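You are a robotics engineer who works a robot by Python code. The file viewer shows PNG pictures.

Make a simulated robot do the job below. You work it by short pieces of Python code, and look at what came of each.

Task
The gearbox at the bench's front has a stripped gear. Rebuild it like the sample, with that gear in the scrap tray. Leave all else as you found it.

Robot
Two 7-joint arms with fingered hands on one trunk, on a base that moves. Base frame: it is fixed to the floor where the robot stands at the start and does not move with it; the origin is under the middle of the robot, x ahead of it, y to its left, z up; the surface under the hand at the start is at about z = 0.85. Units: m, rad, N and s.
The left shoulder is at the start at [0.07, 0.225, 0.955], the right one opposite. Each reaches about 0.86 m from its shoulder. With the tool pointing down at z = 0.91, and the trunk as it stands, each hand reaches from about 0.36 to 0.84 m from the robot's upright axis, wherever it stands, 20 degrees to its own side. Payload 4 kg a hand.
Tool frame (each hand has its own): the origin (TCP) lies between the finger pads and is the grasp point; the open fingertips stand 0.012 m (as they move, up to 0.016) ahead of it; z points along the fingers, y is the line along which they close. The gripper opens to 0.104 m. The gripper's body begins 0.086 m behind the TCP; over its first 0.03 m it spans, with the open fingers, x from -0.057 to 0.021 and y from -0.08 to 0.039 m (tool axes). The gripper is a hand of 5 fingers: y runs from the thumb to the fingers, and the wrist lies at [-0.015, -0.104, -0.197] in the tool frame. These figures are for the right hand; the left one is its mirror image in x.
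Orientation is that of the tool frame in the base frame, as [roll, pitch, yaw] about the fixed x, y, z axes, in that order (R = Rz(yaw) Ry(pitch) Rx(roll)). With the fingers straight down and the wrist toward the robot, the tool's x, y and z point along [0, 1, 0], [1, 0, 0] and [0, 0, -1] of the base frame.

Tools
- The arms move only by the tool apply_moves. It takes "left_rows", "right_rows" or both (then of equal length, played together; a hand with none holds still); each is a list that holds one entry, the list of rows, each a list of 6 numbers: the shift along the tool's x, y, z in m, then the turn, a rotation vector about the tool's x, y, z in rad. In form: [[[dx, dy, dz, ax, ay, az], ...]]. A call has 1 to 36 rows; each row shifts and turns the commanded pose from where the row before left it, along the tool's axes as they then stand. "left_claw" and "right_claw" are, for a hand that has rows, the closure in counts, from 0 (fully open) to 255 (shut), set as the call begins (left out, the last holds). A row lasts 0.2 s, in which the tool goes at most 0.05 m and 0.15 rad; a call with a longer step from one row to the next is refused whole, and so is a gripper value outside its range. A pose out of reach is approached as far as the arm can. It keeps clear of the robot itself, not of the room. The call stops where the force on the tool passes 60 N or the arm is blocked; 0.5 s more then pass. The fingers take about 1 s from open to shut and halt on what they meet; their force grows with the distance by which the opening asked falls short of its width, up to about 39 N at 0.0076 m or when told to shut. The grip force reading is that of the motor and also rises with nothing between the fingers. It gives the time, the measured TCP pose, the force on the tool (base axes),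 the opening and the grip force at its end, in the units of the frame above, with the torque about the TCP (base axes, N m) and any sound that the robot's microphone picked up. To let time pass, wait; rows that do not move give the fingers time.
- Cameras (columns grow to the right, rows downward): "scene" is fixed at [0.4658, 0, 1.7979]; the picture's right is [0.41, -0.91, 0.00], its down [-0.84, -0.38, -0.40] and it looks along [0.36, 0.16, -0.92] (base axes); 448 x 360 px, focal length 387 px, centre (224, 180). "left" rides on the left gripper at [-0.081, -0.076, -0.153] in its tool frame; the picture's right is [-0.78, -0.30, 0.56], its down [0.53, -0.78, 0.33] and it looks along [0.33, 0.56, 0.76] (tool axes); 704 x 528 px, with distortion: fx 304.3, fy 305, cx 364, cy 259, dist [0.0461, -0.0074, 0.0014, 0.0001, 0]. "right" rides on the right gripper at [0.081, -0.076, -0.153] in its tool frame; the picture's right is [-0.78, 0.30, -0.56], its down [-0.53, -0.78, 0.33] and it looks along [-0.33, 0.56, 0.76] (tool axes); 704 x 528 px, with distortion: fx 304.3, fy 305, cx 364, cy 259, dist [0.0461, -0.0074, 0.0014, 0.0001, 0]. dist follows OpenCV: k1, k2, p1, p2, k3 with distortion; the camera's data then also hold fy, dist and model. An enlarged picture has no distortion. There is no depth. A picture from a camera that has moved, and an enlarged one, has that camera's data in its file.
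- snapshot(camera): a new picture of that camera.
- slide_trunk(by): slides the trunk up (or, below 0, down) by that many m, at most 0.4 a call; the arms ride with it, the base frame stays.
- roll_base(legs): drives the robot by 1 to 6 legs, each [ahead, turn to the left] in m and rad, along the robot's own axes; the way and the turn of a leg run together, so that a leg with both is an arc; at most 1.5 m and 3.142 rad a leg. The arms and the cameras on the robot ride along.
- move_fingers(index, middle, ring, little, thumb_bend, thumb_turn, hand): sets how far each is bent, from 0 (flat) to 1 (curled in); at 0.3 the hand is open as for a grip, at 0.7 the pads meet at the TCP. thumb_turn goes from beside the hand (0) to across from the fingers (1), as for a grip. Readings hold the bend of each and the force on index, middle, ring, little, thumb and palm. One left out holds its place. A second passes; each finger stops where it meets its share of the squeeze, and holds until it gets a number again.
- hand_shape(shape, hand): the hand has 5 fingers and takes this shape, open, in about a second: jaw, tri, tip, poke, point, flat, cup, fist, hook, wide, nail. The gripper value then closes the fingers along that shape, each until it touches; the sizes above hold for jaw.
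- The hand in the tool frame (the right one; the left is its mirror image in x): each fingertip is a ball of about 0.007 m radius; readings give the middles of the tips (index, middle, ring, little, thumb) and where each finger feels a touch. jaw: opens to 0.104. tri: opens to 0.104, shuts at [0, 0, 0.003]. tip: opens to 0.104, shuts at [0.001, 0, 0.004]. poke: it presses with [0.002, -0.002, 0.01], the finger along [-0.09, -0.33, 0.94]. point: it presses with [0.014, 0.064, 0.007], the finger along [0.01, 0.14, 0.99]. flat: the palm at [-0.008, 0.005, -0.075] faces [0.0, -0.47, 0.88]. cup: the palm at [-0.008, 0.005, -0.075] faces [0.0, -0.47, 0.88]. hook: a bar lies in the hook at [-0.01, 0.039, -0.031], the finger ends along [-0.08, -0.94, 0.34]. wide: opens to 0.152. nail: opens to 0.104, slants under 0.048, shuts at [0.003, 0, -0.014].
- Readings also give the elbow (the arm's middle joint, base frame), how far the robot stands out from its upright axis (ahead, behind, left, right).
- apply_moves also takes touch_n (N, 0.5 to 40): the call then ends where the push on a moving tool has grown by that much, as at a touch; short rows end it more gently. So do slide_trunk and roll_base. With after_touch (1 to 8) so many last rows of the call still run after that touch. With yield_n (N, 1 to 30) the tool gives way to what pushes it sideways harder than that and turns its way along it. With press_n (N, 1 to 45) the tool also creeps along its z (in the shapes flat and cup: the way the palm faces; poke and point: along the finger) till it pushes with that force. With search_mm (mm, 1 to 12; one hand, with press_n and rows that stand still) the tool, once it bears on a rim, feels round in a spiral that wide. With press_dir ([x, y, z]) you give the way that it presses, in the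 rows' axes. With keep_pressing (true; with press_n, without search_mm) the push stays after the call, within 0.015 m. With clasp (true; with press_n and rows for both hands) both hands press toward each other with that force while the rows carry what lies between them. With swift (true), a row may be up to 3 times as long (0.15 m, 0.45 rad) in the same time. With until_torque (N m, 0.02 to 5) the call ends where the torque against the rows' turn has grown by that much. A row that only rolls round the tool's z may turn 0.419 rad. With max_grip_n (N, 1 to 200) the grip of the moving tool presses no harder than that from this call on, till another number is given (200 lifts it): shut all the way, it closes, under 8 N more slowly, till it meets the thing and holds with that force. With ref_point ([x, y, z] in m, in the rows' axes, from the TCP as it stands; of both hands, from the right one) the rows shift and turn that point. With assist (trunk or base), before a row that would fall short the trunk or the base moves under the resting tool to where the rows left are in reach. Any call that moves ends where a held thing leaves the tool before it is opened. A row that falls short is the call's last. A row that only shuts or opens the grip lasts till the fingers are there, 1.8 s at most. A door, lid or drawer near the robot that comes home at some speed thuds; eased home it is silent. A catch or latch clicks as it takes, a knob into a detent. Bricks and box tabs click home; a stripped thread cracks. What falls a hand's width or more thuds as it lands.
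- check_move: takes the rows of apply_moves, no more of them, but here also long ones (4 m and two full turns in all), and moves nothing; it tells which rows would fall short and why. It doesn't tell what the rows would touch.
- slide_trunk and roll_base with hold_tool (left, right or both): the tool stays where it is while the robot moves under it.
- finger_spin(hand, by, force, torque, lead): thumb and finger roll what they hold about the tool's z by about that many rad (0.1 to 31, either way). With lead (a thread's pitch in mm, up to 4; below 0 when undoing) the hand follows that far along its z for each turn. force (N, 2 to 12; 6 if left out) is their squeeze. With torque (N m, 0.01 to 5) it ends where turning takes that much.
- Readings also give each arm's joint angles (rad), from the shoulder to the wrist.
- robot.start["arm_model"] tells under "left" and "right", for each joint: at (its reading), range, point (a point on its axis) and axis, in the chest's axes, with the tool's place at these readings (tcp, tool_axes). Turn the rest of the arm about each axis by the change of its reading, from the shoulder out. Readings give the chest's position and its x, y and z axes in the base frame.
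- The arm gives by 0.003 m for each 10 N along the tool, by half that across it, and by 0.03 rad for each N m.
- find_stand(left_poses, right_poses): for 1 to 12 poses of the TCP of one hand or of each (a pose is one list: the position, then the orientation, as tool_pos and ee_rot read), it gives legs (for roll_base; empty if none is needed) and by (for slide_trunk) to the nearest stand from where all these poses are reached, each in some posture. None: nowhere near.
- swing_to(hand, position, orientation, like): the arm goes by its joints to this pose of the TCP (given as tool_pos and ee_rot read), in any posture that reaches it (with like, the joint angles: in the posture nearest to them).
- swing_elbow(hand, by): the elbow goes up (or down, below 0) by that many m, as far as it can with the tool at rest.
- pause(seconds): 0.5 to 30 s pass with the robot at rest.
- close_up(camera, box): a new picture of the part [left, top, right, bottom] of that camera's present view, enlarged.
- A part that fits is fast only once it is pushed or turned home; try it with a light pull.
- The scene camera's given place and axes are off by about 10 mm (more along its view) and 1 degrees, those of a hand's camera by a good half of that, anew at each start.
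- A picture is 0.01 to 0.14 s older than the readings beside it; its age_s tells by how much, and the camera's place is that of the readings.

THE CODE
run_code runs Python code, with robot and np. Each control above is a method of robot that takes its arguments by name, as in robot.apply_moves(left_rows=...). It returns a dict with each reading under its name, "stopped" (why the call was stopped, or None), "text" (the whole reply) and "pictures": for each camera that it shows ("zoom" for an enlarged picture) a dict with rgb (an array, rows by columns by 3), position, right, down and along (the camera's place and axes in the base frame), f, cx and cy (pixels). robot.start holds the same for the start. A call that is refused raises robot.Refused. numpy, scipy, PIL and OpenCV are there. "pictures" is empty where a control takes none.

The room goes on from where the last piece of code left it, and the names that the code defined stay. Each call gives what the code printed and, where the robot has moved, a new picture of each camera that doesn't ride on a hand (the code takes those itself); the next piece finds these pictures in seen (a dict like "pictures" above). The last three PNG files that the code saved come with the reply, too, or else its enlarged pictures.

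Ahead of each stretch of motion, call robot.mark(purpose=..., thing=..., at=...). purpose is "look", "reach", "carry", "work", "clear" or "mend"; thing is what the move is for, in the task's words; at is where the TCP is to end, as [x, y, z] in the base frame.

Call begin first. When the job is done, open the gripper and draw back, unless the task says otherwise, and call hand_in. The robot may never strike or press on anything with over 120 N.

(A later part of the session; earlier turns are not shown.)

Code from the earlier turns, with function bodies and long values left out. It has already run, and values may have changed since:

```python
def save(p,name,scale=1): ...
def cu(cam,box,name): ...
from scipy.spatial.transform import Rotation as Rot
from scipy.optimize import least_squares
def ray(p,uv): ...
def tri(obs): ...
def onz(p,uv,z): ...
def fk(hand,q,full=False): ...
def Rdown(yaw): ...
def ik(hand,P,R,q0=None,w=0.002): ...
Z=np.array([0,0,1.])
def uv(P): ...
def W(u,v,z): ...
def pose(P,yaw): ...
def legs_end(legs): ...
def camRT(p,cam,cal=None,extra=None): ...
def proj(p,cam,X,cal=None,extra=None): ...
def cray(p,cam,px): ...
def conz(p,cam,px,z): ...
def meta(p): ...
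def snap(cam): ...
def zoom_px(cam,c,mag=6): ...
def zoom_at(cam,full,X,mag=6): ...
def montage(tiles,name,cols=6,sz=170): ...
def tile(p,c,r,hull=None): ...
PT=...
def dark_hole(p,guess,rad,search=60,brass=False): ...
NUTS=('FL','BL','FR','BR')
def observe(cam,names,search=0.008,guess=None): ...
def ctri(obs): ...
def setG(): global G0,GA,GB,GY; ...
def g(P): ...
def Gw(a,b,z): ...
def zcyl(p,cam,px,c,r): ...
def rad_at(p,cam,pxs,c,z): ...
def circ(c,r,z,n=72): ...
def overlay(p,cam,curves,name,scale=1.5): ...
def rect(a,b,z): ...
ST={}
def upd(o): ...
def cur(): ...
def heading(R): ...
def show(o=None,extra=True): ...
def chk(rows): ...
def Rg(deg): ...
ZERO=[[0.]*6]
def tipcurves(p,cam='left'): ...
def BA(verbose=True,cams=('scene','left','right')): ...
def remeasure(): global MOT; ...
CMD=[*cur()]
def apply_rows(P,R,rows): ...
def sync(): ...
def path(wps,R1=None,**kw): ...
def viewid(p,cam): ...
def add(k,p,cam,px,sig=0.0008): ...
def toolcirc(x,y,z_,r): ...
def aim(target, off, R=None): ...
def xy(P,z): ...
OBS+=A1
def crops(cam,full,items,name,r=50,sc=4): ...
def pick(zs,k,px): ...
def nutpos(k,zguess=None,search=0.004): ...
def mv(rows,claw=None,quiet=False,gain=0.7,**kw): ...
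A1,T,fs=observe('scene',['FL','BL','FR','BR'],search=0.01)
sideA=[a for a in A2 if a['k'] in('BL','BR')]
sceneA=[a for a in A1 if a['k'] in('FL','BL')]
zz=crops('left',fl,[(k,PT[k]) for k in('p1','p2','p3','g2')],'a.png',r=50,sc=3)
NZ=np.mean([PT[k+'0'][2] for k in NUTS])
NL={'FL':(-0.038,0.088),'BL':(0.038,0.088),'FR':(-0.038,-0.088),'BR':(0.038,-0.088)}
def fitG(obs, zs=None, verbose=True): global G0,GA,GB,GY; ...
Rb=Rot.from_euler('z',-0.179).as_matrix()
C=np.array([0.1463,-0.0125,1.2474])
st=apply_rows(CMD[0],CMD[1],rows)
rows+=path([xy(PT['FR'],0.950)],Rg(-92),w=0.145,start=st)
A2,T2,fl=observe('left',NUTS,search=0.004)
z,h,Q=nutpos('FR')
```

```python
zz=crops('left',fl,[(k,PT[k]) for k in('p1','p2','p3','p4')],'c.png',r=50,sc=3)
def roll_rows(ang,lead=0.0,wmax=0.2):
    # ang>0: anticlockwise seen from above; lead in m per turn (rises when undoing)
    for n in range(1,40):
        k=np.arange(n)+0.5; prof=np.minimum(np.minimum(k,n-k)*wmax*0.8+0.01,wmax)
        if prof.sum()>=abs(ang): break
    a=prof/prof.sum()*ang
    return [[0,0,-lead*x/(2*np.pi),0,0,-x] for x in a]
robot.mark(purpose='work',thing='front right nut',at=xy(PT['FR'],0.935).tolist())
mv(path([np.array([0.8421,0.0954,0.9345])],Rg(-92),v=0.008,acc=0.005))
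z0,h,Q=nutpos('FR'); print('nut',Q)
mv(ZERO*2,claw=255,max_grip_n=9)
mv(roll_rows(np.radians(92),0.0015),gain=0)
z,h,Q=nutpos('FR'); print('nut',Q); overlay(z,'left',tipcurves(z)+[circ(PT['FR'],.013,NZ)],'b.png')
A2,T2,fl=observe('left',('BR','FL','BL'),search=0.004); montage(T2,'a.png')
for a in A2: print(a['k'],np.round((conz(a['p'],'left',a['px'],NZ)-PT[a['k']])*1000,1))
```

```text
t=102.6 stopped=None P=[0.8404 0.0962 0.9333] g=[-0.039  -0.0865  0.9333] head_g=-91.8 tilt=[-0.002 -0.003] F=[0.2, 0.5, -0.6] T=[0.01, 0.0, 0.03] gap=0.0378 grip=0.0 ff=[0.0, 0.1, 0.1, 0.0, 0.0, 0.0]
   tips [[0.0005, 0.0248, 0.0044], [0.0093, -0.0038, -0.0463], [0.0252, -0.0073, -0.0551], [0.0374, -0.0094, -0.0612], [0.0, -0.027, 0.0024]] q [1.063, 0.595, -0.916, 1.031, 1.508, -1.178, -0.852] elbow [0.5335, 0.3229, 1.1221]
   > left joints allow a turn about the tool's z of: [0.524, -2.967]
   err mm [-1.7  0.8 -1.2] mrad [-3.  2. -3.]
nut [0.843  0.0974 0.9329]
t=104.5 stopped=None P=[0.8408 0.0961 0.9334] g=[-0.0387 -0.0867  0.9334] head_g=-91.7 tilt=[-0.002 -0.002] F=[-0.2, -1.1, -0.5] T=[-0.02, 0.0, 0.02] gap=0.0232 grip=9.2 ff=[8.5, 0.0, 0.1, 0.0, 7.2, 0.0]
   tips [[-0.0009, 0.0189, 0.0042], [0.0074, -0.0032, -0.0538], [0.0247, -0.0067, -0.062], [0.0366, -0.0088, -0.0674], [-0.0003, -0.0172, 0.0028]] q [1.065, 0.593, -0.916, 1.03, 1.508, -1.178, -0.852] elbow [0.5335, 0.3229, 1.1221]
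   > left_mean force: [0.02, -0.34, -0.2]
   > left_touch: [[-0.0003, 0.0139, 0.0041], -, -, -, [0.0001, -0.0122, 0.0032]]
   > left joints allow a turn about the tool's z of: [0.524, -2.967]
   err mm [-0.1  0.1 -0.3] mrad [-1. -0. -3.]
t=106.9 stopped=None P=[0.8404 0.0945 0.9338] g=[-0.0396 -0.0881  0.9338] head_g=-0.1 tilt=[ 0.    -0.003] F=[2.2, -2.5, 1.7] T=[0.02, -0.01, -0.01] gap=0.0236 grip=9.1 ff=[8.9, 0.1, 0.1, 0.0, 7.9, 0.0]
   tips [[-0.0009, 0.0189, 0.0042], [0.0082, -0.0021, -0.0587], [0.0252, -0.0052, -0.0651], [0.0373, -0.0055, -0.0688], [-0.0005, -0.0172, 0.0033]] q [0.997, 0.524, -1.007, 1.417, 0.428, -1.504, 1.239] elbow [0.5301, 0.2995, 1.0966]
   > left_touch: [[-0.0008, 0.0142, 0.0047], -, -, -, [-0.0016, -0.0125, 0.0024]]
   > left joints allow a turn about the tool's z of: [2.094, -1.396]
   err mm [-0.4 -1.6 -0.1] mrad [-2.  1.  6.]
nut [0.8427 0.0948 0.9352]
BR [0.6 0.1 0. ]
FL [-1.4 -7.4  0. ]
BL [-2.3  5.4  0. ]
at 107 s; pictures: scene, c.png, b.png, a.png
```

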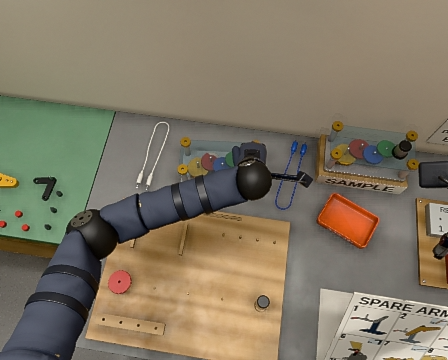

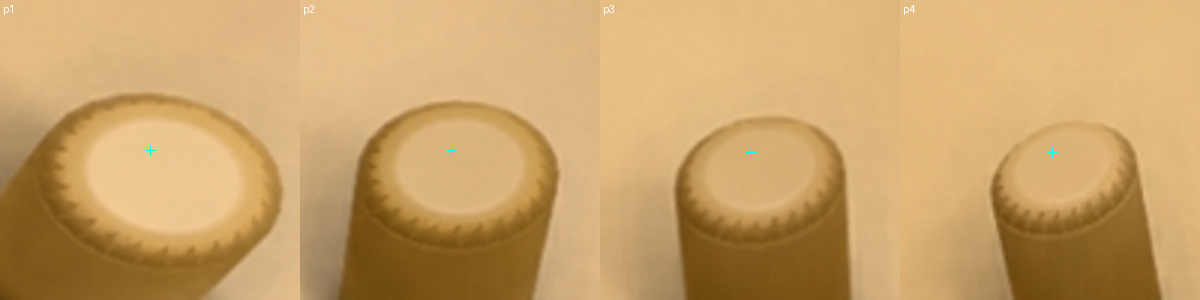

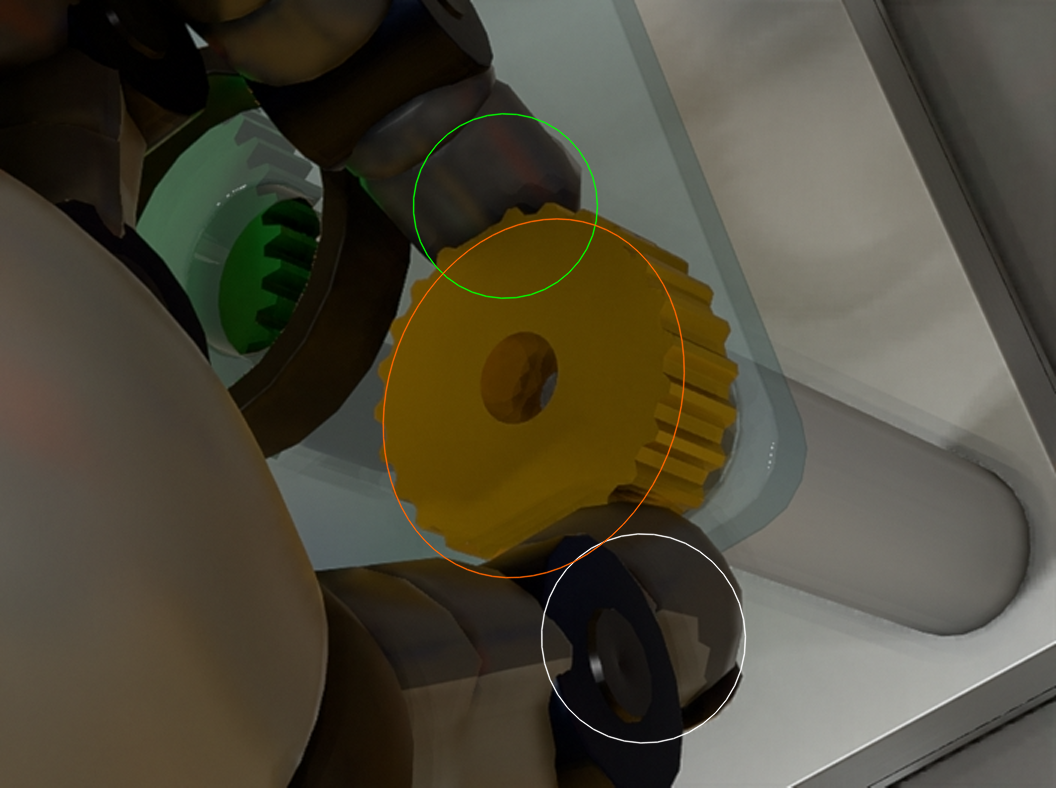

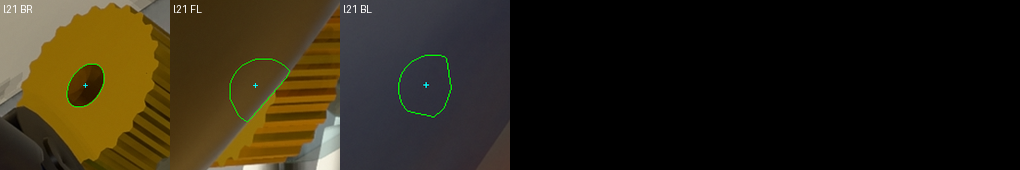

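```python
from scipy import ndimage as ndi
for k,px in (('p1',(164,175)),('p2',(459,166)),('p3',(760,172)),('p4',(1063,168))):
    z_,p=pick(zz,k,px); add(k,z_,'left',p,0.0005)
def gradimg(p,sig=1.2):
    a=np.log(p['rgb'].astype(np.float32)+12)
    return [ndi.gaussian_filter(a[...,c],sig,order=(0,1)) for c in range(3)],[ndi.gaussian_filter(a[...,c],sig,order=(1,0)) for c in range(3)]
def fit_ring(p,cam,X,r,search=0.003,G=None,cap=0.05,n=64):
    # pixel of the centre of a level circle of radius r near X
    gx,gy=gradimg(p) if G is None else G
    C=proj(p,cam,circ(X,r,X[2],n+1))[:-1]; c0=proj(p,cam,X); tg=np.roll(C,-1,0)-np.roll(C,1,0); nr=np.c_[tg[:,1],-tg[:,0]]; nr/=np.linalg.norm(nr,axis=1)[:,None]
    R,t=camRT(p,cam); sc=p['f']/((X-t)@R[:,2]); S=search*sc
    def score(D):
        xs=C[None,:,0]+D[:,0:1]-.5; ys=C[None,:,1]+D[:,1:2]-.5; tot=0
        for c in range(3):
            tot=tot+(ndi.map_coordinates(gx[c],[ys,xs],order=1)*nr[:,0]+ndi.map_coordinates(gy[c],[ys,xs],order=1)*nr[:,1])**2
        return (cap*np.tanh(np.sqrt(tot)/cap)).mean(1)/cap
    gr=np.arange(-S,S+.1,1.0); D=np.array(np.meshgrid(gr,gr)).reshape(2,-1).T; s=score(D); d=D[s.argmax()]
    gr=np.arange(-1.5,1.6,.25); D=d+np.array(np.meshgrid(gr,gr)).reshape(2,-1).T; s=score(D); d=D[s.argmax()]
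    return c0+d,s.max(),C+d
RH=0.0033
def nut_obs(k,zg,cam='left',full=None,search=0.003,X=None):
    full=snap(cam) if full is None else full; X=xy(PT[k],zg) if X is None else X; z=zoom_at(cam,full,X)
    px,sc,C=fit_ring(z,cam,X,RH,search); return z,px,sc,C
def ring_tile(z,px,C,lab,r=None):
    r=r or 2.2*np.ptp(C,axis=0).max(); return (tile(z,px,r,np.round(C-0.5).astype(np.int32).reshape(-1,1,2)),lab)
def nut_z(k,z,px):
    o,d=cray(z,'left',px); tt=((PT[k]-o)[:2]@d[:2])/(d[:2]@d[:2]); Q=o+tt*d; return Q
def stroke(k,h0,h1,zt,lead,opn=172,grip=9,pull=0.0,wmax=0.2,**kw):
    # open, wind to heading h0 at height zt, pinch, turn to h1
    cur_h=np.degrees(heading(CMD[1])-GY); cur_h=(cur_h+180)%360-180
    rows=ZERO+path([xy(PT[k],zt)],Rg(h0),w=0.33,v=0.004,acc=0.002) if abs(cur_h-h0)<20 else None
    if rows is None:
        rr=roll_rows(np.radians(h0-cur_h),0,0.33); P,R=CMD; n=len(rr); dP=(xy(PT[k],zt)-P)/n; Rend=apply_rows(P,R,rr)[1]; dR=Rot.from_matrix(Rg(h0)@Rend.T).as_rotvec()/n; rows=list(ZERO)
        for r_ in rr:
            Rn=Rot.from_rotvec(dR).as_matrix()@R@Rot.from_rotvec(r_[3:]).as_matrix(); rows.append(np.r_[R.T@dP,Rot.from_matrix(R.T@Rn).as_rotvec()].tolist()); R=Rn
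    mv(rows,claw=opn,quiet=True,gain=0.5); P0=cur()[0]
    rows=ZERO*2+roll_rows(np.radians(h1-h0),lead,wmax)
    if pull: rows+=[[0,0,-pull,0,0,0]]+ZERO*3
    o=mv(rows,claw=255,quiet=True,gain=0,max_grip_n=grip,**kw)
    return o,P0
T=[]; zn=0.9352; PT['FR']=np.array([0.8425,0.0953,NZ])
for i in range(4):
    o,P0=stroke('FR',-92,0,zn-0.001,0.00125)
    fl=snap('left'); z,px,sc,C=nut_obs('FR',zn,full=fl); Q=nut_z('FR',z,px); T.append(ring_tile(z,px,C,f'FR {i}'))
    z2,px2,sc2,C2=nut_obs('BR',NZ,full=fl); T.append(ring_tile(z2,px2,C2,f'BR {i}')); dB=conz(z2,'left',px2,NZ)-PT['BR']
    P,R=cur(); print(i,o['clock'],o['stopped'],'start',P0,'end',P,'F',o['left_wrist_force'],'Tz',o['left_ft_torque'][2],'gap',o['left_finger_gap'],'nut',Q,round(sc,2),'BR',np.round(dB*1000,1)[:2],round(sc2,2),[l for l in o['text'].split('\n') if 'heard' in l])
    zn+=0.0003
    if o['stopped']: break
montage(T,'a.png',cols=4); overlay(z,'left',tipcurves(z)+[circ(PT['FR'],.013,NZ)],'b.png')
```

```text
0 112.8 None start [0.8433 0.0932 0.9333] end [0.842  0.0951 0.9328] F [-1.3, 0.4, 0.9] Tz -0.02 gap 0.0237 nut [0.8427 0.0952 0.9367] 0.99 BR [1.8 1.4] 1.0 []
1 119.0 None start [0.8417 0.0954 0.9328] end [0.8418 0.0953 0.936 ] F [-1.9, -2.0, 0.6] Tz -0.01 gap 0.0226 nut [0.8429 0.0951 0.936 ] 0.98 BR [1.4 0.4] 1.0 []
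2 125.4 None start [0.8429 0.0956 0.9353] end [0.8421 0.0955 0.935 ] F [-2.0, -2.0, -0.1] Tz -0.05 gap 0.0225 nut [0.8429 0.0951 0.9334] 0.98 BR [-0.4 -1.9] 1.0 []
3 131.8 None start [0.8427 0.0956 0.9338] end [0.8422 0.0955 0.9342] F [-2.0, -0.4, -0.1] Tz -0.01 gap 0.0223 nut [0.8424 0.0953 0.9354] 0.98 BR [ 0.3 -0.3] 1.0 []
at 132 s; pictures: scene, a.png, b.png
```

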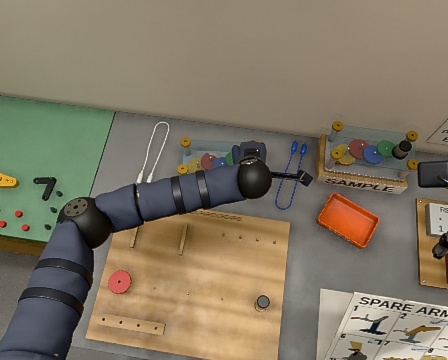

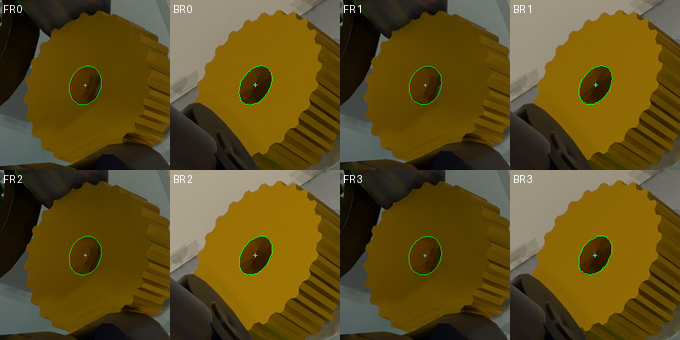

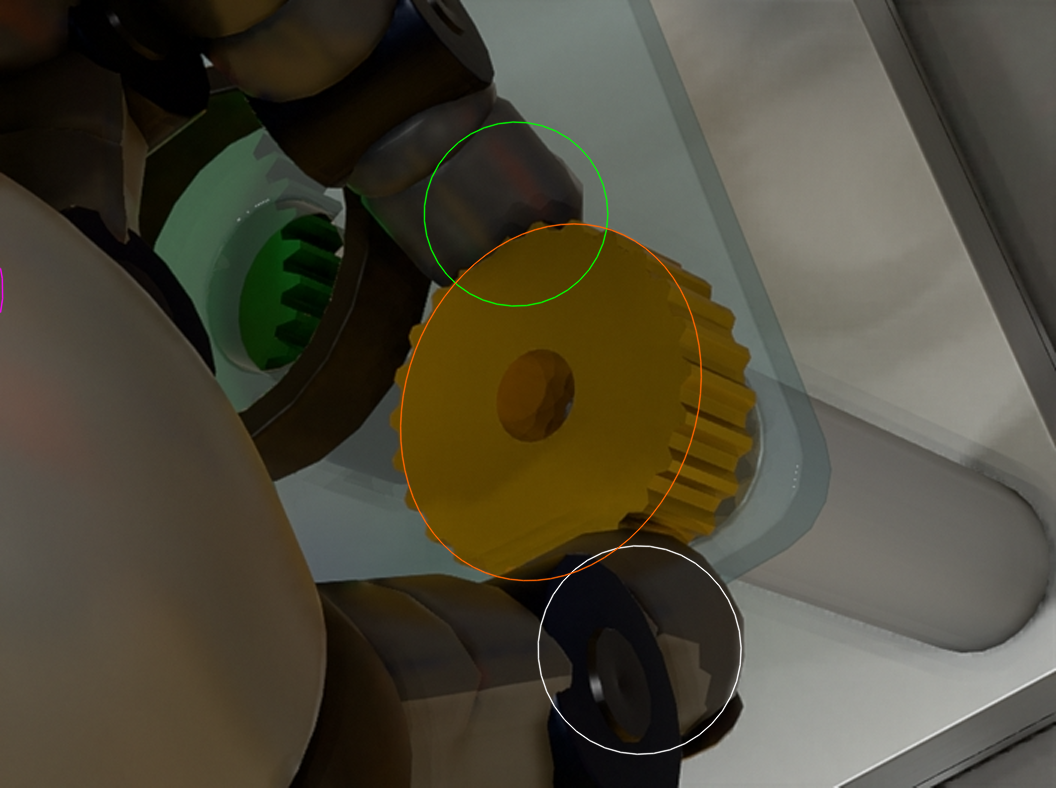

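```python
def hdg(): return (np.degrees(heading(CMD[1])-GY)+180)%360-180
def wind_rows(P1,h1,wmax=0.33):
    rr=roll_rows(np.radians(h1-hdg()),0,wmax) if abs(h1-hdg())>3 else ZERO*2
    P,R=CMD; n=len(rr); dP=(P1-P)/n; Rend=apply_rows(P,R,rr)[1]; dR=Rot.from_matrix(Rg(h1)@Rend.T).as_rotvec()/n; rows=[]
    for r_ in rr:
        Rn=Rot.from_rotvec(dR).as_matrix()@R@Rot.from_rotvec(r_[3:]).as_matrix(); rows.append(np.r_[R.T@dP,Rot.from_matrix(R.T@Rn).as_rotvec()].tolist()); R=Rn
    return rows
def stroke(P1,h0,h1,lead,opn=172,grip=9,pull=0.0,wmax=0.22,gain=0.15,**kw):
    o=mv(ZERO+wind_rows(P1,h0),claw=opn,quiet=True,gain=gain); P0=cur()[0]
    rr=roll_rows(np.radians(h1-h0),lead,wmax)
    if pull:
        for r_ in rr[-3:]: r_[2]-=pull/3
        rr+=ZERO*3
    o=mv(ZERO+rr,claw=255,quiet=True,gain=0,max_grip_n=grip,**kw)
    return o,P0
def relz(k,ref,zg):
    # height of nut k from one picture, using a fixed nut to cancel the pose noise
    fl=snap('left'); z,px,sc,C=nut_obs(k,zg,full=fl); z2,px2,sc2,C2=nut_obs(ref,NZ,full=fl)
    dB=conz(z2,'left',px2,NZ)-PT[ref]; dB[2]=0
    o,d=cray(z,'left',px); o=o-dB; tt=((PT[k]-o)[:2]@d[:2])/(d[:2]@d[:2]); Q=o+tt*d
    return Q[2],np.round(dB[:2]*1000,1),np.round((Q-PT[k])[:2]*1000,1),round(min(sc,sc2),2),z
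def heard(o): return [l for l in o['text'].split('\n') if 'heard' in l]
PT['FR']=np.array([0.8419,0.0952,NZ]); PT['BR']=np.array([0.9126,0.1229,NZ])
zn=0.9357; nst=5
for i in range(8):
    o,P0=stroke(np.array([0.8420,0.0953,zn-0.001]),-95,1,0.001,pull=0.0012); nst+=1; zn+=0.001*96/360
    zz_,dB,dl,sc,z=relz('FR','BR',zn); F=np.array(o['left_mean force'])
    print(nst,o['clock'],o['stopped'],'start',P0,'end',cur()[0],'F',F,'gap',o['left_finger_gap'],'nut z',round(zz_,4),dB,dl,sc,heard(o))
    if o['stopped'] or F[2]>-0.9: break
overlay(z,'left',tipcurves(z),'b.png')
```

```text
6 138.4 None start [0.8421 0.0952 0.9353] end [0.8419 0.0958 0.9358] F [ 1.18 -2.35 -0.94] gap 0.0201 nut z 0.9355 [1.6 2. ] [-0.4  0.2] 0.98 []
7 144.7 None start [0.8435 0.0961 0.9334] end [0.843  0.0945 0.9336] F [ 0.35 -1.79 -1.25] gap 0.0149 nut z 0.9361 [1.1 1.6] [-0.2  0.1] 0.96 []
8 151.0 None start [0.8426 0.0954 0.9351] end [0.8424 0.0944 0.9366] F [-0.24 -0.48  0.05] gap 0.0184 nut z 0.9364 [1.1 1.7] [-0.3  0.1] 0.97 []
at 151 s; pictures: scene, b.png
```

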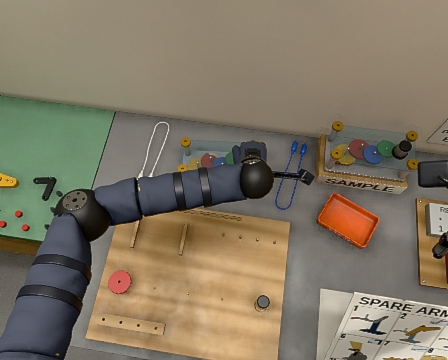

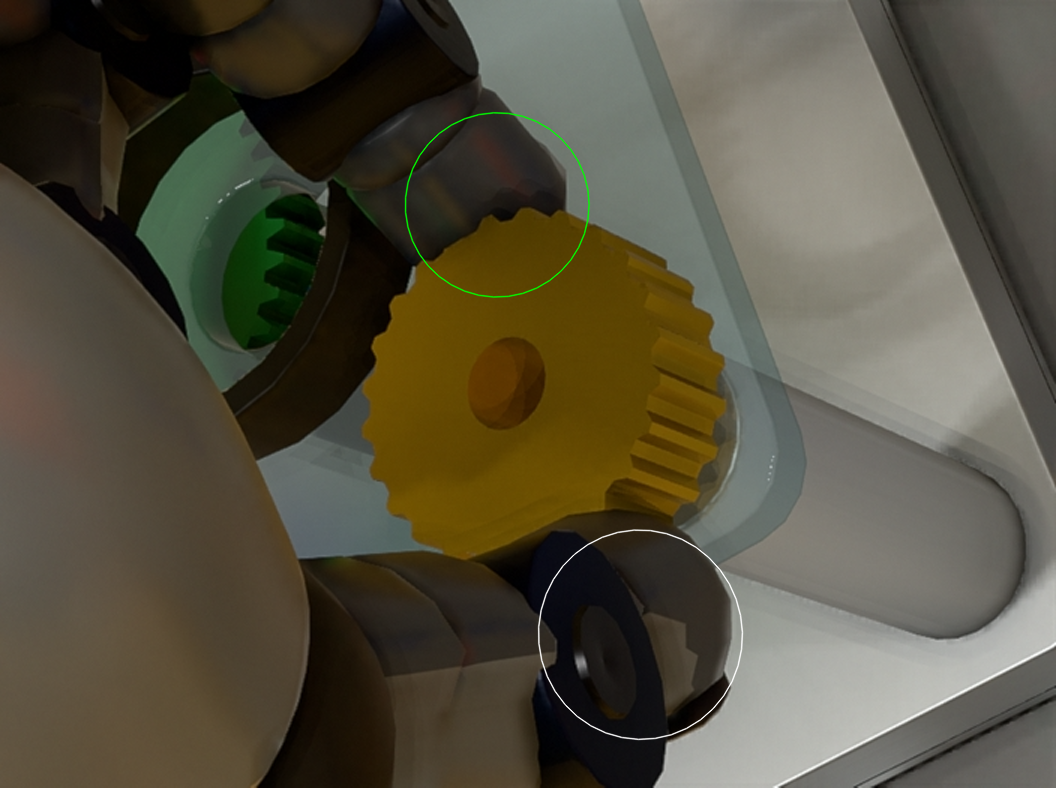

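```python
show()
o=mv([[0,0,-0.001,0,0,0]]*3+ZERO*3,touch_n=3,gain=0)
zz_,dB,dl,sc,z=relz('FR','BR',zn+0.001); print(zz_,dB,dl,sc); overlay(z,'left',tipcurves(z),'b.png')
```

```text
t=151.0 stopped=None P=[0.8424 0.0944 0.9366] g=[-0.0378 -0.0889  0.9366] head_g=1.3 tilt=[-0.001 -0.001] F=[-0.5, 0.0, -0.7] T=[0.02, 0.02, -0.06] gap=0.0184 grip=9.3 ff=[8.3, 0.1, 0.0, 0.0, 9.0, 0.1]
   tips [[0.0002, 0.017, 0.0043], [0.0082, -0.002, -0.059], [0.0248, -0.0055, -0.0647], [0.0365, -0.0051, -0.0704], [0.0002, -0.0191, 0.0032]] q [1.194, 0.585, -1.323, 1.407, 0.621, -1.429, 1.414] elbow [0.5505, 0.3141, 1.1445]
   > left_mean force: [-0.24, -0.48, 0.05]
   > left_touch: [[-0.0013, 0.0123, 0.0045], -, -, -, [-0.0003, -0.0135, 0.0029]]
   > left joints allow a turn about the tool's z of: [2.094, -1.396]
t=152.4 stopped=stopped in row 4 (left hand): the force on the tool changed by as much as was asked; the commanded pose now lies on the row's line, as far along as the tool got P=[0.8422 0.0946 0.9367] g=[-0.0379 -0.0886  0.9367] head_g=1.3 tilt=[ 0.001 -0.   ] F=[1.1, -0.6, -2.1] T=[-0.04, 0.0, -0.02] gap=0.0196 grip=9.0 ff=[8.9, 0.2, 0.0, 0.0, 8.4, 0.0]
   tips [[-0.0006, 0.0172, 0.0035], [0.0082, -0.002, -0.059], [0.0248, -0.0055, -0.0647], [0.0365, -0.0051, -0.0704], [0.0002, -0.0191, 0.0032]] q [1.194, 0.586, -1.321, 1.412, 0.62, -1.431, 1.414] elbow [0.5505, 0.3141, 1.1445]
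   > left_touch: [[-0.0008, 0.0123, 0.0037], -, -, -, [-0.0004, -0.0135, 0.0034]]
   > left joints allow a turn about the tool's z of: [2.269, -1.396]
   > stopped in row 4 (left hand): the force on the tool changed by as much as was asked; the commanded pose now lies on the row's line, as far along as the tool got
   err mm [ 0.1 -0.7 -3. ] mrad [-0.  2. -5.]
0.9364116835971734 [1.1 1.7] [-0.3  0.1] 0.98
at 152 s; pictures: scene, b.png
```

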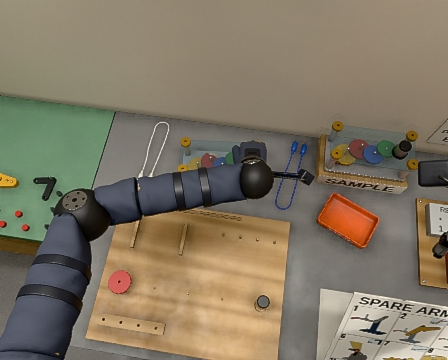

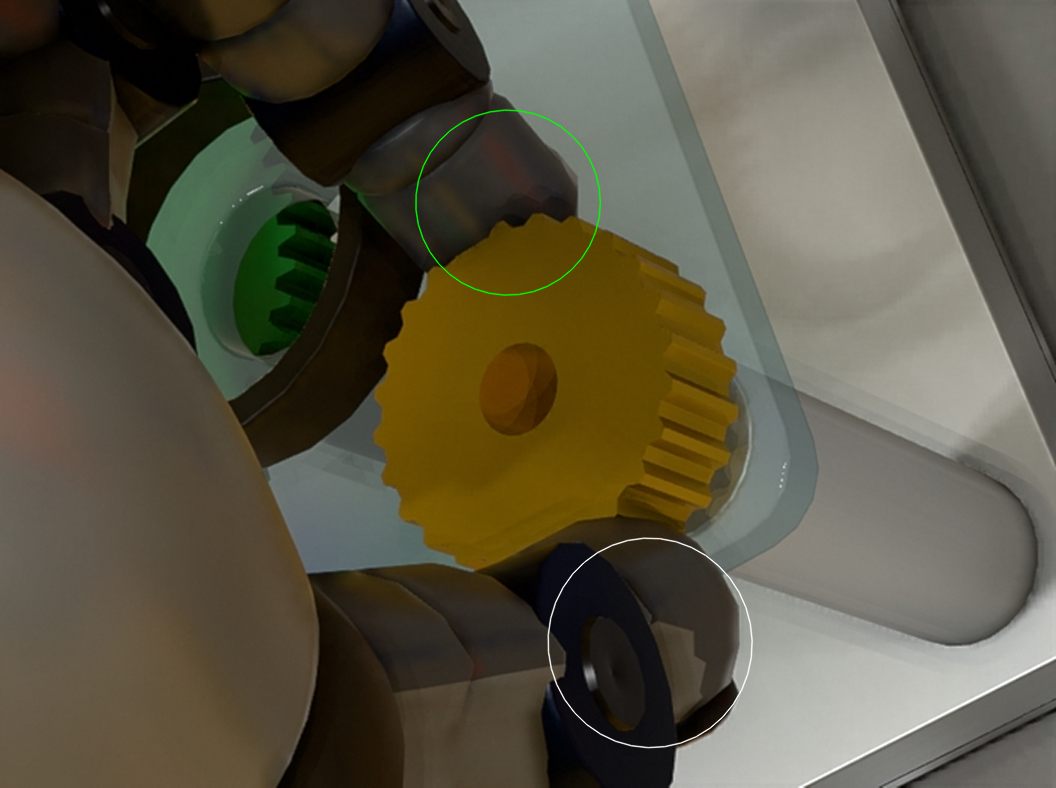

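```python
zn=0.9364; log=[]
for i in range(10):
    o,P0=stroke(np.array([0.8420,0.0951,zn-0.001]),-95,1,0.001,pull=0.002); nst+=1; zn+=0.001*96/360
    zz_,dB,dl,sc,z=relz('FR','BR',zn); F=np.array(o['left_mean force'] if not o['stopped'] else o['left_wrist_force'])
    print(nst,o['clock'],o['stopped'],'start',P0,'end',cur()[0],'F',F,'gap',o['left_finger_gap'],'nut z',round(zz_,4),round(zn,4),dB,dl,sc,heard(o))
    if o['stopped'] or zz_-zn>0.001 or heard(o) or (F[2]>-0.8 and zz_-zn>0.0005): break
    zn=0.5*zn+0.5*zz_
overlay(z,'left',tipcurves(z),'b.png')
```

```text
9 158.8 None start [0.8427 0.0957 0.9359] end [0.8432 0.096  0.9362] F [ 1.38 -2.87 -1.11] gap 0.0204 nut z 0.9372 0.9367 [0.4 0.2] [ 0.2 -0.1] 0.98 []
10 165.0 None start [0.8432 0.096  0.9355] end [0.8436 0.0954 0.9355] F [ 0.4  -2.04 -2.08] gap 0.0207 nut z 0.9375 0.9372 [0.5 0.2] [ 0.1 -0.1] 0.97 []
11 171.2 None start [0.8434 0.0951 0.9354] end [0.8417 0.0956 0.9369] F [ 0.74 -4.16 -2.39] gap 0.0212 nut z 0.9372 0.9376 [0.9 1.3] [-0.2  0.1] 0.96 []
12 177.9 None start [0.8418 0.0975 0.9343] end [0.8422 0.0947 0.9363] F [ 0.28 -4.22 -2.94] gap 0.022 nut z 0.9374 0.9377 [1.3 0.4] [-0.  0.] 0.98 []
13 184.4 None start [0.842  0.0953 0.9348] end [0.8423 0.0947 0.935 ] F [ 0.9  -2.88 -1.9 ] gap 0.0219 nut z 0.938 0.9378 [0.5 0.3] [ 0.1 -0.1] 0.97 []
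14 190.7 None start [0.8419 0.0957 0.9361] end [0.8425 0.0958 0.9372] F [-0.25 -2.24 -0.44] gap 0.0232 nut z 0.9398 0.9382 [1.5 0.7] [-0.4  0.2] 0.96 []
at 191 s; pictures: scene, b.png
```

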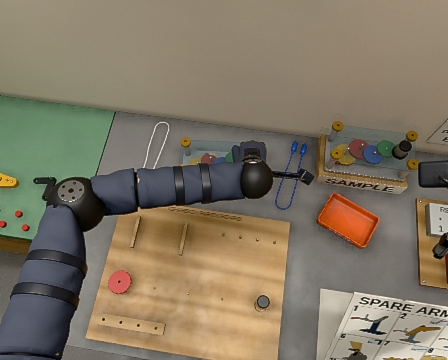

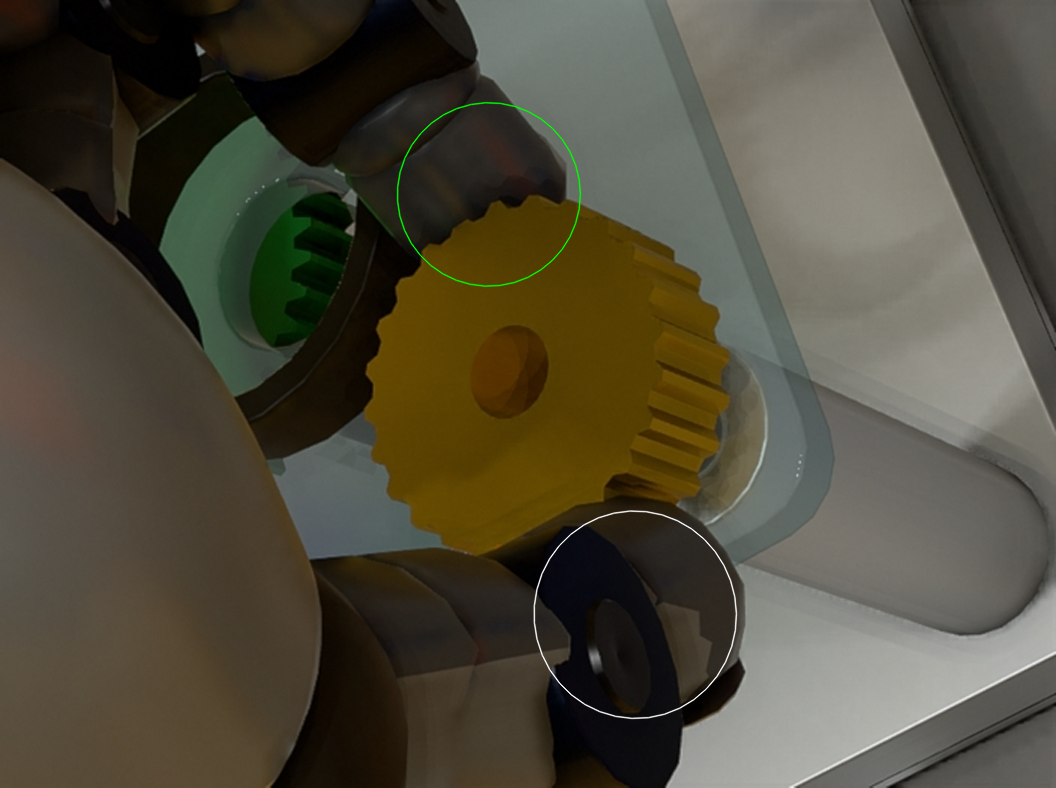

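```python
robot.mark(purpose='carry',thing='front right nut',at=xy(PT['p3'],0.873).tolist())
o=mv([[0,0,-0.003,0,0,0],[0,0,-0.005,0,0,0],[0,0,-0.005,0,0,0]],touch_n=4,gain=0)
assert not o['stopped']
hov=xy(PT['p3'],0.873+0.0125+0.020-0.003)
mv(path([CMD[0]+Z*0.012-GA*0.01,hov+Z*0.04,hov],Rg(-30),blend=0.03,v=0.035))
fl=snap('left'); P,R=cur(); z=zoom_at('left',fl,P-Z*0.008,5)
Xn=P+R@np.array([0,0,-0.003]); px,sc,C=fit_ring(z,'left',Xn,RH,0.004); Xn=conz(z,'left',px,Xn[2]); print('nut in tool',R.T@(Xn-P),sc)
overlay(z,'left',tipcurves(z)+[circ(Xn,RH,Xn[2]),circ(Xn,.013,Xn[2]),circ(Xn,.013,Xn[2]-0.010),circ(PT['p3'],.0025,PT['p3'][2]-0.001)],'b.png'); save(fl,'l.png')
```

```text
t=191.8 stopped=None P=[0.8422 0.0969 0.9517] g=[-0.0371 -0.0865  0.9517] head_g=1.2 tilt=[-0.    -0.002] F=[1.0, 0.6, 0.4] T=[-0.03, 0.0, -0.01] gap=0.0226 grip=9.3 ff=[8.2, 0.1, 0.0, 0.0, 8.3, 0.0]
   tips [[-0.001, 0.0183, 0.0043], [0.0074, -0.0033, -0.0592], [0.0255, -0.0036, -0.0653], [0.0371, -0.0058, -0.0712], [0.0011, -0.0174, 0.0014]] q [1.36, 0.613, -1.538, 1.429, 0.761, -1.374, 1.499] elbow [0.5572, 0.3174, 1.1851]
   > left_touch: [[0.0006, 0.0147, 0.0037], -, -, -, [0.0007, -0.0118, 0.0025]]
   > left joints allow a turn about the tool's z of: [2.269, -1.396]
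   err mm [ 0.2  1.7 -0.4] mrad [-2. -1. -4.]
t=194.1 stopped=None P=[0.7083 0.0281 0.9012] g=[-0.1869 -0.1016  0.9012] head_g=-30.0 tilt=[0.004 0.005] F=[0.2, -0.5, -0.9] T=[-0.03, 0.02, 0.01] gap=0.0223 grip=8.6 ff=[7.9, 0.0, 0.0, 0.1, 7.8, 0.0]
   tips [[-0.001, 0.0183, 0.0043], [0.0074, -0.0033, -0.0592], [0.0255, -0.0036, -0.0653], [0.0371, -0.0058, -0.0712], [-0.0006, -0.0176, 0.0032]] q [1.255, 0.723, -1.646, 1.897, 0.606, -1.227, 1.414] elbow [0.5335, 0.3515, 1.1633]
   > left_touch: [[-0.0009, 0.0126, 0.0042], -, -, -, [-0.0008, -0.012, 0.0026]]
   > left joints allow a turn about the tool's z of: [0.873, -1.92]
   err mm [-0.4  1.2 -1.3] mrad [6. 3. 0.]
nut in tool [ 0.001  -0.0001 -0.003 ] 0.8694059558216891
at 194 s; pictures: scene, b.png, l.png
```

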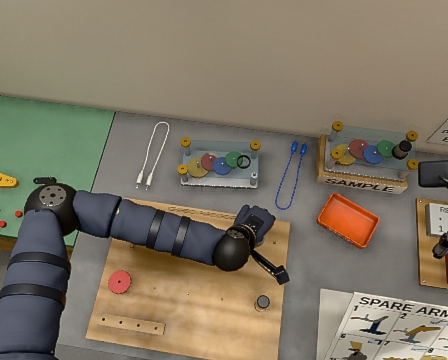

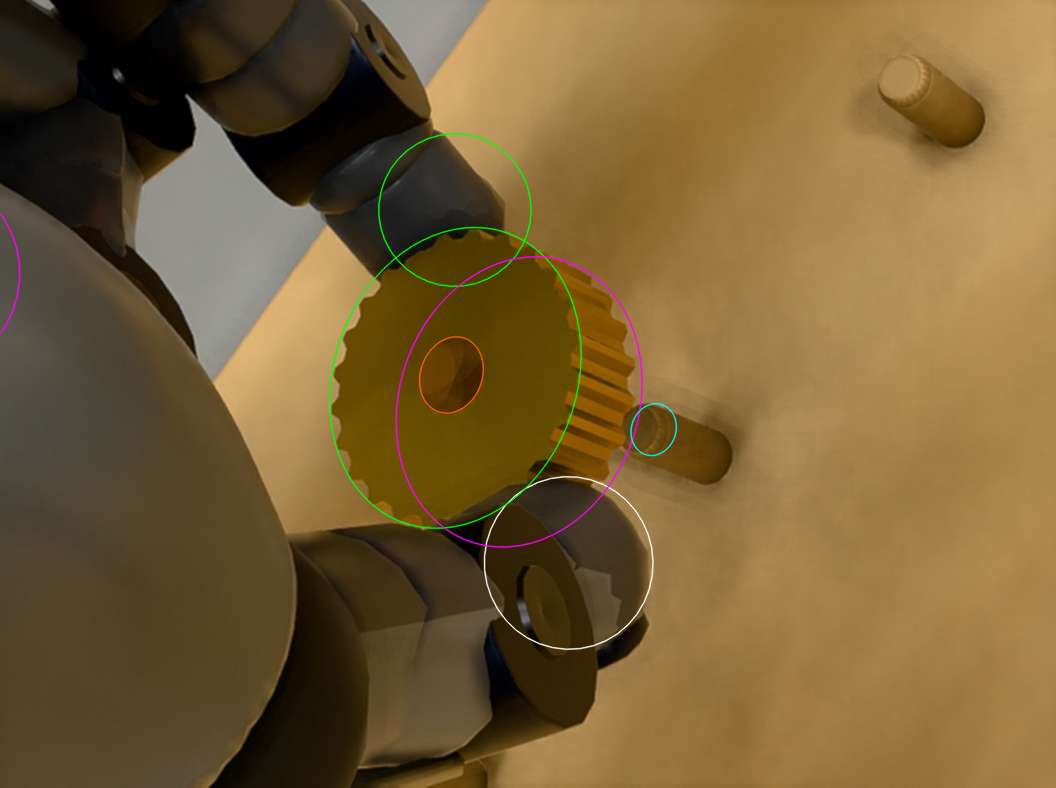

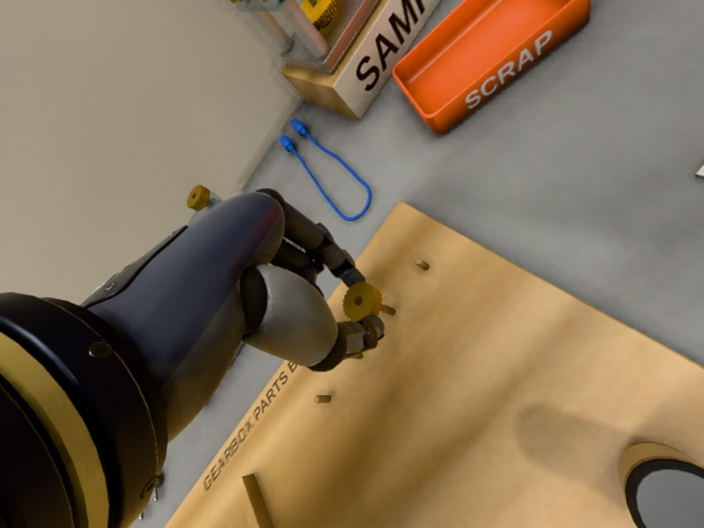

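```python
def peg_seen(k,fl,r=0.0025,dz=0.001):
    X=PT[k]-Z*dz; z=zoom_at('left',fl,X); px,sc,C=fit_ring(z,'left',X,r,0.002); return conz(z,'left',px,X[2])-X,sc,ring_tile(z,px,C,k)
ds=[peg_seen(k,fl) for k in('p4','p1')]; print([(np.round(d[0]*1000,1),round(d[1],2)) for d in ds]); montage([d[2] for d in ds],'a.png',cols=2)
dP=PT['p3']+ds[0][0]-Xn; dP[2]=0; print('shift',dP)
t0=CMD[0]+dP; zt=0.8725+(CMD[0][2]-cur()[0][2])
mv(path([xy(t0,t0[2]-0.008),xy(t0,zt)],v=0.005,acc=0.003,blend=0.004)+ZERO*2,touch_n=2.5,gain=0.3)
fl=snap('left'); P,R=cur(); z=zoom_at('left',fl,P-Z*0.004,5); overlay(z,'left',[circ(PT['p3'],.0025,PT['p3'][2]-0.001)],'b.png')
```

```text
[(array([0.7, 1.4, 0. ]), np.float64(0.82)), (array([0.8, 1.9, 0. ]), np.float64(0.96))]
shift [ 0.0011 -0.0008  0.    ]
t=196.2 stopped=None P=[0.7096 0.0261 0.8733] g=[-0.1864 -0.104   0.8733] head_g=-30.1 tilt=[0.002 0.005] F=[-0.8, 0.8, -0.3] T=[-0.01, 0.0, 0.0] gap=0.0222 grip=8.7 ff=[7.7, 0.0, 0.0, 0.0, 8.1, 0.0]
   tips [[-0.001, 0.0183, 0.0043], [0.0074, -0.0033, -0.0592], [0.0255, -0.0036, -0.0653], [0.0371, -0.0058, -0.0712], [-0.0006, -0.0176, 0.0032]] q [1.201, 0.7, -1.658, 1.843, 0.546, -1.182, 1.429] elbow [0.5324, 0.3467, 1.1498]
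   > left_mean force: [-0.49, 0.57, 0.03]
   > left_touch: [[-0.0013, 0.0129, 0.004], -, -, -, [-0.0003, -0.0126, 0.0034]]
   > left joints allow a turn about the tool's z of: [0.873, -2.094]
   err mm [ 0.1 -0.9  0.4] mrad [ 2. -1.  2.]
at 196 s; pictures: scene, a.png, b.png
```

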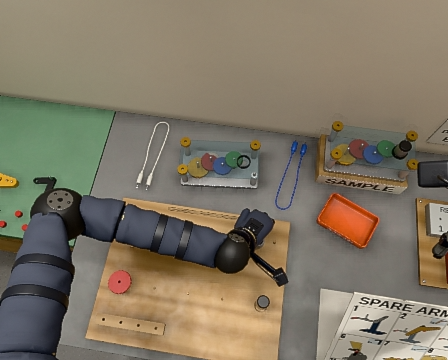

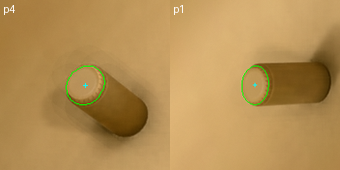

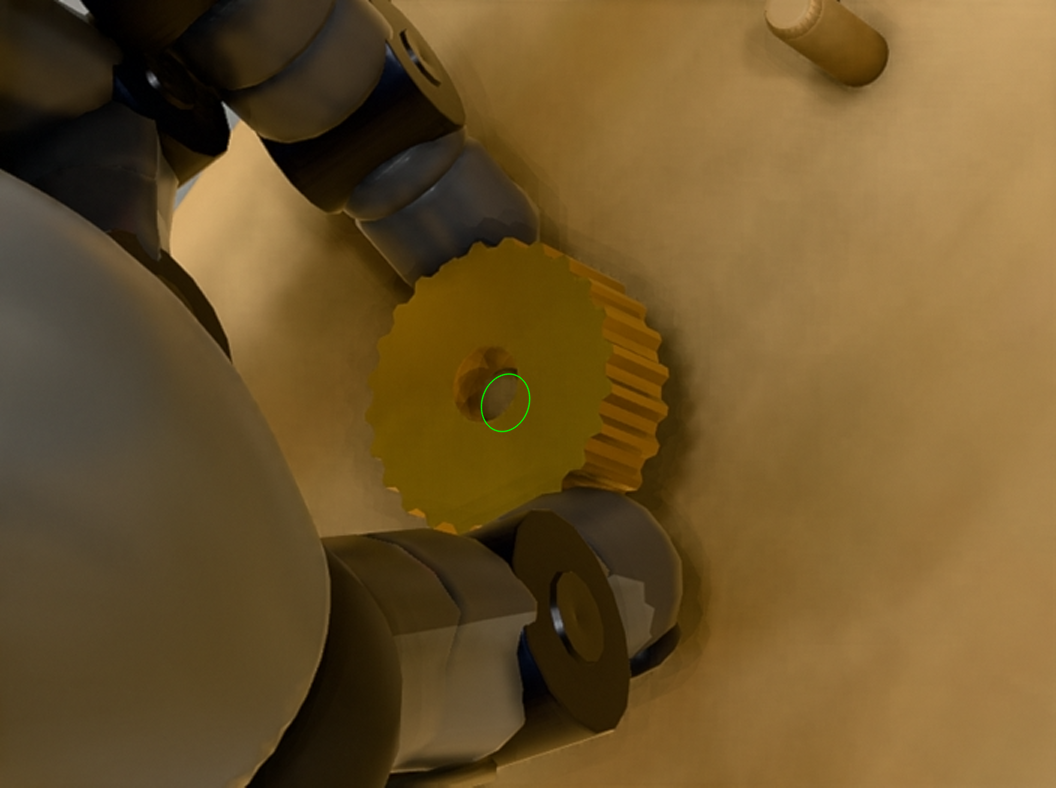

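```python
def scene_fit(keys,extra=()):
    fs=snap('scene'); ob=[];T=[]
    for k in keys:
        z,px,sc,C=nut_obs(k,NZ,cam='scene',full=fs,search=0.004); T.append(ring_tile(z,px,C,f'{k} {sc:.2f}'))
        if sc>0.85: ob.append((z,'scene',(*NL[k],NZ),px))
    if len(ob)>=2: fitG(ob+list(extra))
    return T,fs
T,fs=scene_fit(['FL','BL','BR']); montage(T,'a.png',cols=3)
zs=zoom_at('scene',fs,Gw(0,-0.06,0.92),6); save(zs,'c.png',2)
robot.mark(purpose='clear',thing='front right nut',at=(CMD[0]+Z*0.03).tolist())
mv(ZERO,claw=165,quiet=True,gain=0.2)
robot.mark(purpose='reach',thing='back right nut',at=xy(PT['BR'],0.934).tolist())
rows=path([CMD[0]+Z*0.085,xy(PT['BR'],0.985)-GA*0.03,xy(PT['BR'],0.953)],Rg(-65),blend=0.03,rspan=(0.1,0.9)); chk(rows)
```

```text
G [0.8455 0.1907] 21.46 moved mm [ 0.4 -0.2] deg 0.04 res [ 0.02  0.05  0.03 -0.06 -0.05  0.01]
11 rows; every row is in reach
left fingertips at the last pose, as now bent (base frame): [[0.931, 0.105, 0.95], [0.916, 0.132, 1.001], [0.926, 0.146, 1.011], [0.932, 0.156, 1.018], [0.893, 0.142, 0.951]]
at 198 s; pictures: scene, a.png, c.png
```

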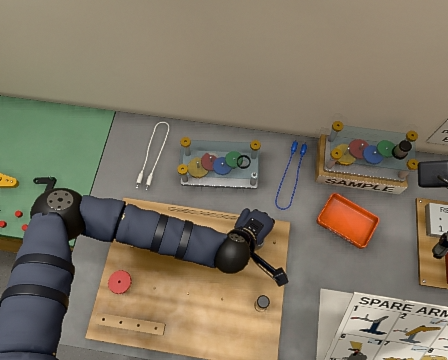

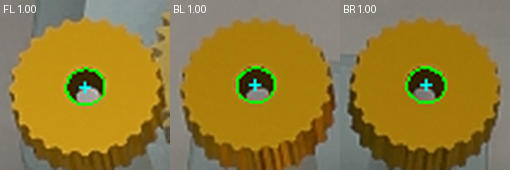

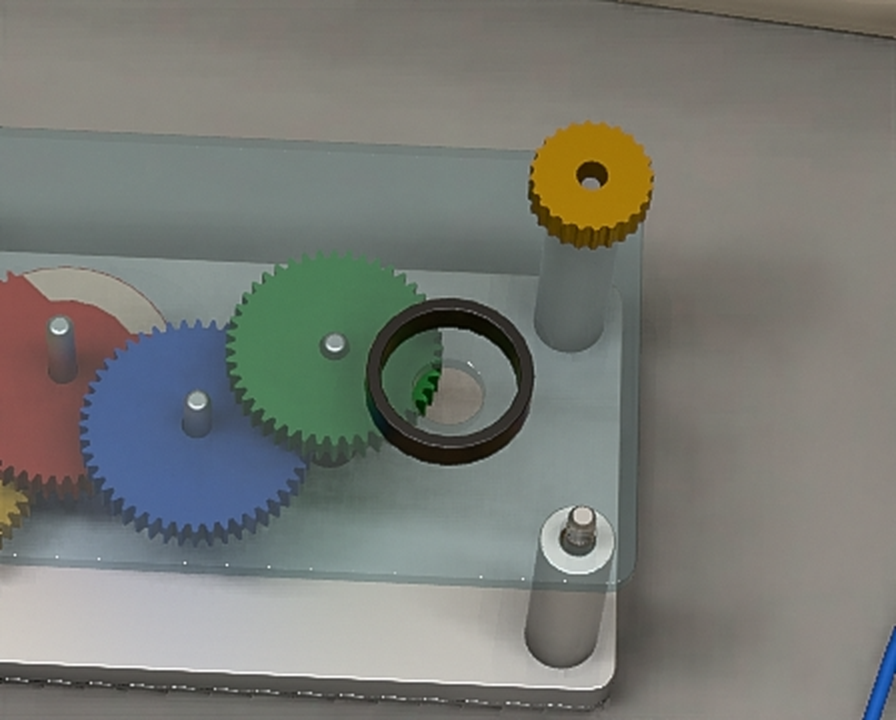

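```python
mv(rows,claw=165,gain=0.4)
def nut_now(k,zg,search=0.003):
    fl=snap('left'); z,px,sc,C=nut_obs(k,zg,full=fl,search=search); X=conz(z,'left',px,zg); P,R=cur(); return X,R.T@(X-P),sc,z,ring_tile(z,px,C,k)
X,xt,sc,z,tl=nut_now('BR',NZ); print(X,PT['BR'],xt,sc)
tx=0.5*(X+PT['BR'])
mv(path([xy(tx,NZ+0.0003)],Rg(-65),v=0.008,acc=0.005),gain=0.4)
X,xt,sc,z,tl=nut_now('BR',NZ); print(X,PT['BR'],xt,sc)
robot.mark(purpose='work',thing='back right nut',at=xy(PT['BR'],0.938).tolist())
rr=roll_rows(np.radians(100),0.001,0.22); chk(rr)
overlay(z,'left',tipcurves(z),'b.png')
```

```text
t=200.4 stopped=None P=[0.9125 0.1241 0.9516] g=[ 0.038  -0.0865  0.9516] head_g=-64.7 tilt=[ 0.004 -0.003] F=[-0.1, -0.2, -0.3] T=[0.01, 0.01, 0.01] gap=0.0358 grip=0.1 ff=[0.0, 0.0, 0.1, 0.0, 0.0, 0.1]
   tips [[-0.0008, 0.0247, 0.0037], [0.008, -0.0035, -0.0474], [0.0248, -0.0069, -0.0561], [0.0359, -0.0096, -0.062], [0.0002, -0.0262, 0.0029]] q [1.363, 0.602, -1.445, 0.855, 1.693, -0.86, -0.436] elbow [0.5574, 0.3143, 1.1856]
   > left joints allow a turn about the tool's z of: [0.349, -1.92]
   err mm [-0.6  1.4 -1.4] mrad [ 1.  5. -6.]
[0.9132 0.1243 0.934 ] [0.9131 0.1227 0.934 ] [0.0006 0.0004 0.0176] 0.9998449104521452
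t=201.4 stopped=None P=[0.9144 0.124  0.9349] g=[ 0.0397 -0.0873  0.9349] head_g=-64.7 tilt=[ 0.005 -0.004] F=[0.8, -1.2, 0.4] T=[-0.01, 0.0, 0.0] gap=0.0358 grip=0.0 ff=[0.0, 0.1, 0.0, 0.0, 0.1, 0.1]
   tips [[-0.0008, 0.0247, 0.0037], [0.008, -0.0035, -0.0474], [0.0248, -0.0069, -0.0561], [0.0359, -0.0096, -0.062], [0.0002, -0.0262, 0.0029]] q [1.333, 0.585, -1.435, 0.822, 1.693, -0.84, -0.464] elbow [0.558, 0.3094, 1.1773]
   > left joints allow a turn about the tool's z of: [0.349, -1.92]
   err mm [1.2 0.5 0.6] mrad [ 1.  6. -6.]
[0.9147 0.1243 0.934 ] [0.9131 0.1227 0.934 ] [ 0.0004 -0.      0.0009] 0.986496647659811
10 rows; every row is in reach
left fingertips at the last pose, as now bent (base frame): [[0.928, 0.144, 0.932], [0.905, 0.126, 0.982], [0.888, 0.132, 0.991], [0.878, 0.136, 0.997], [0.898, 0.101, 0.932]]
at 201 s; pictures: scene, b.png
```

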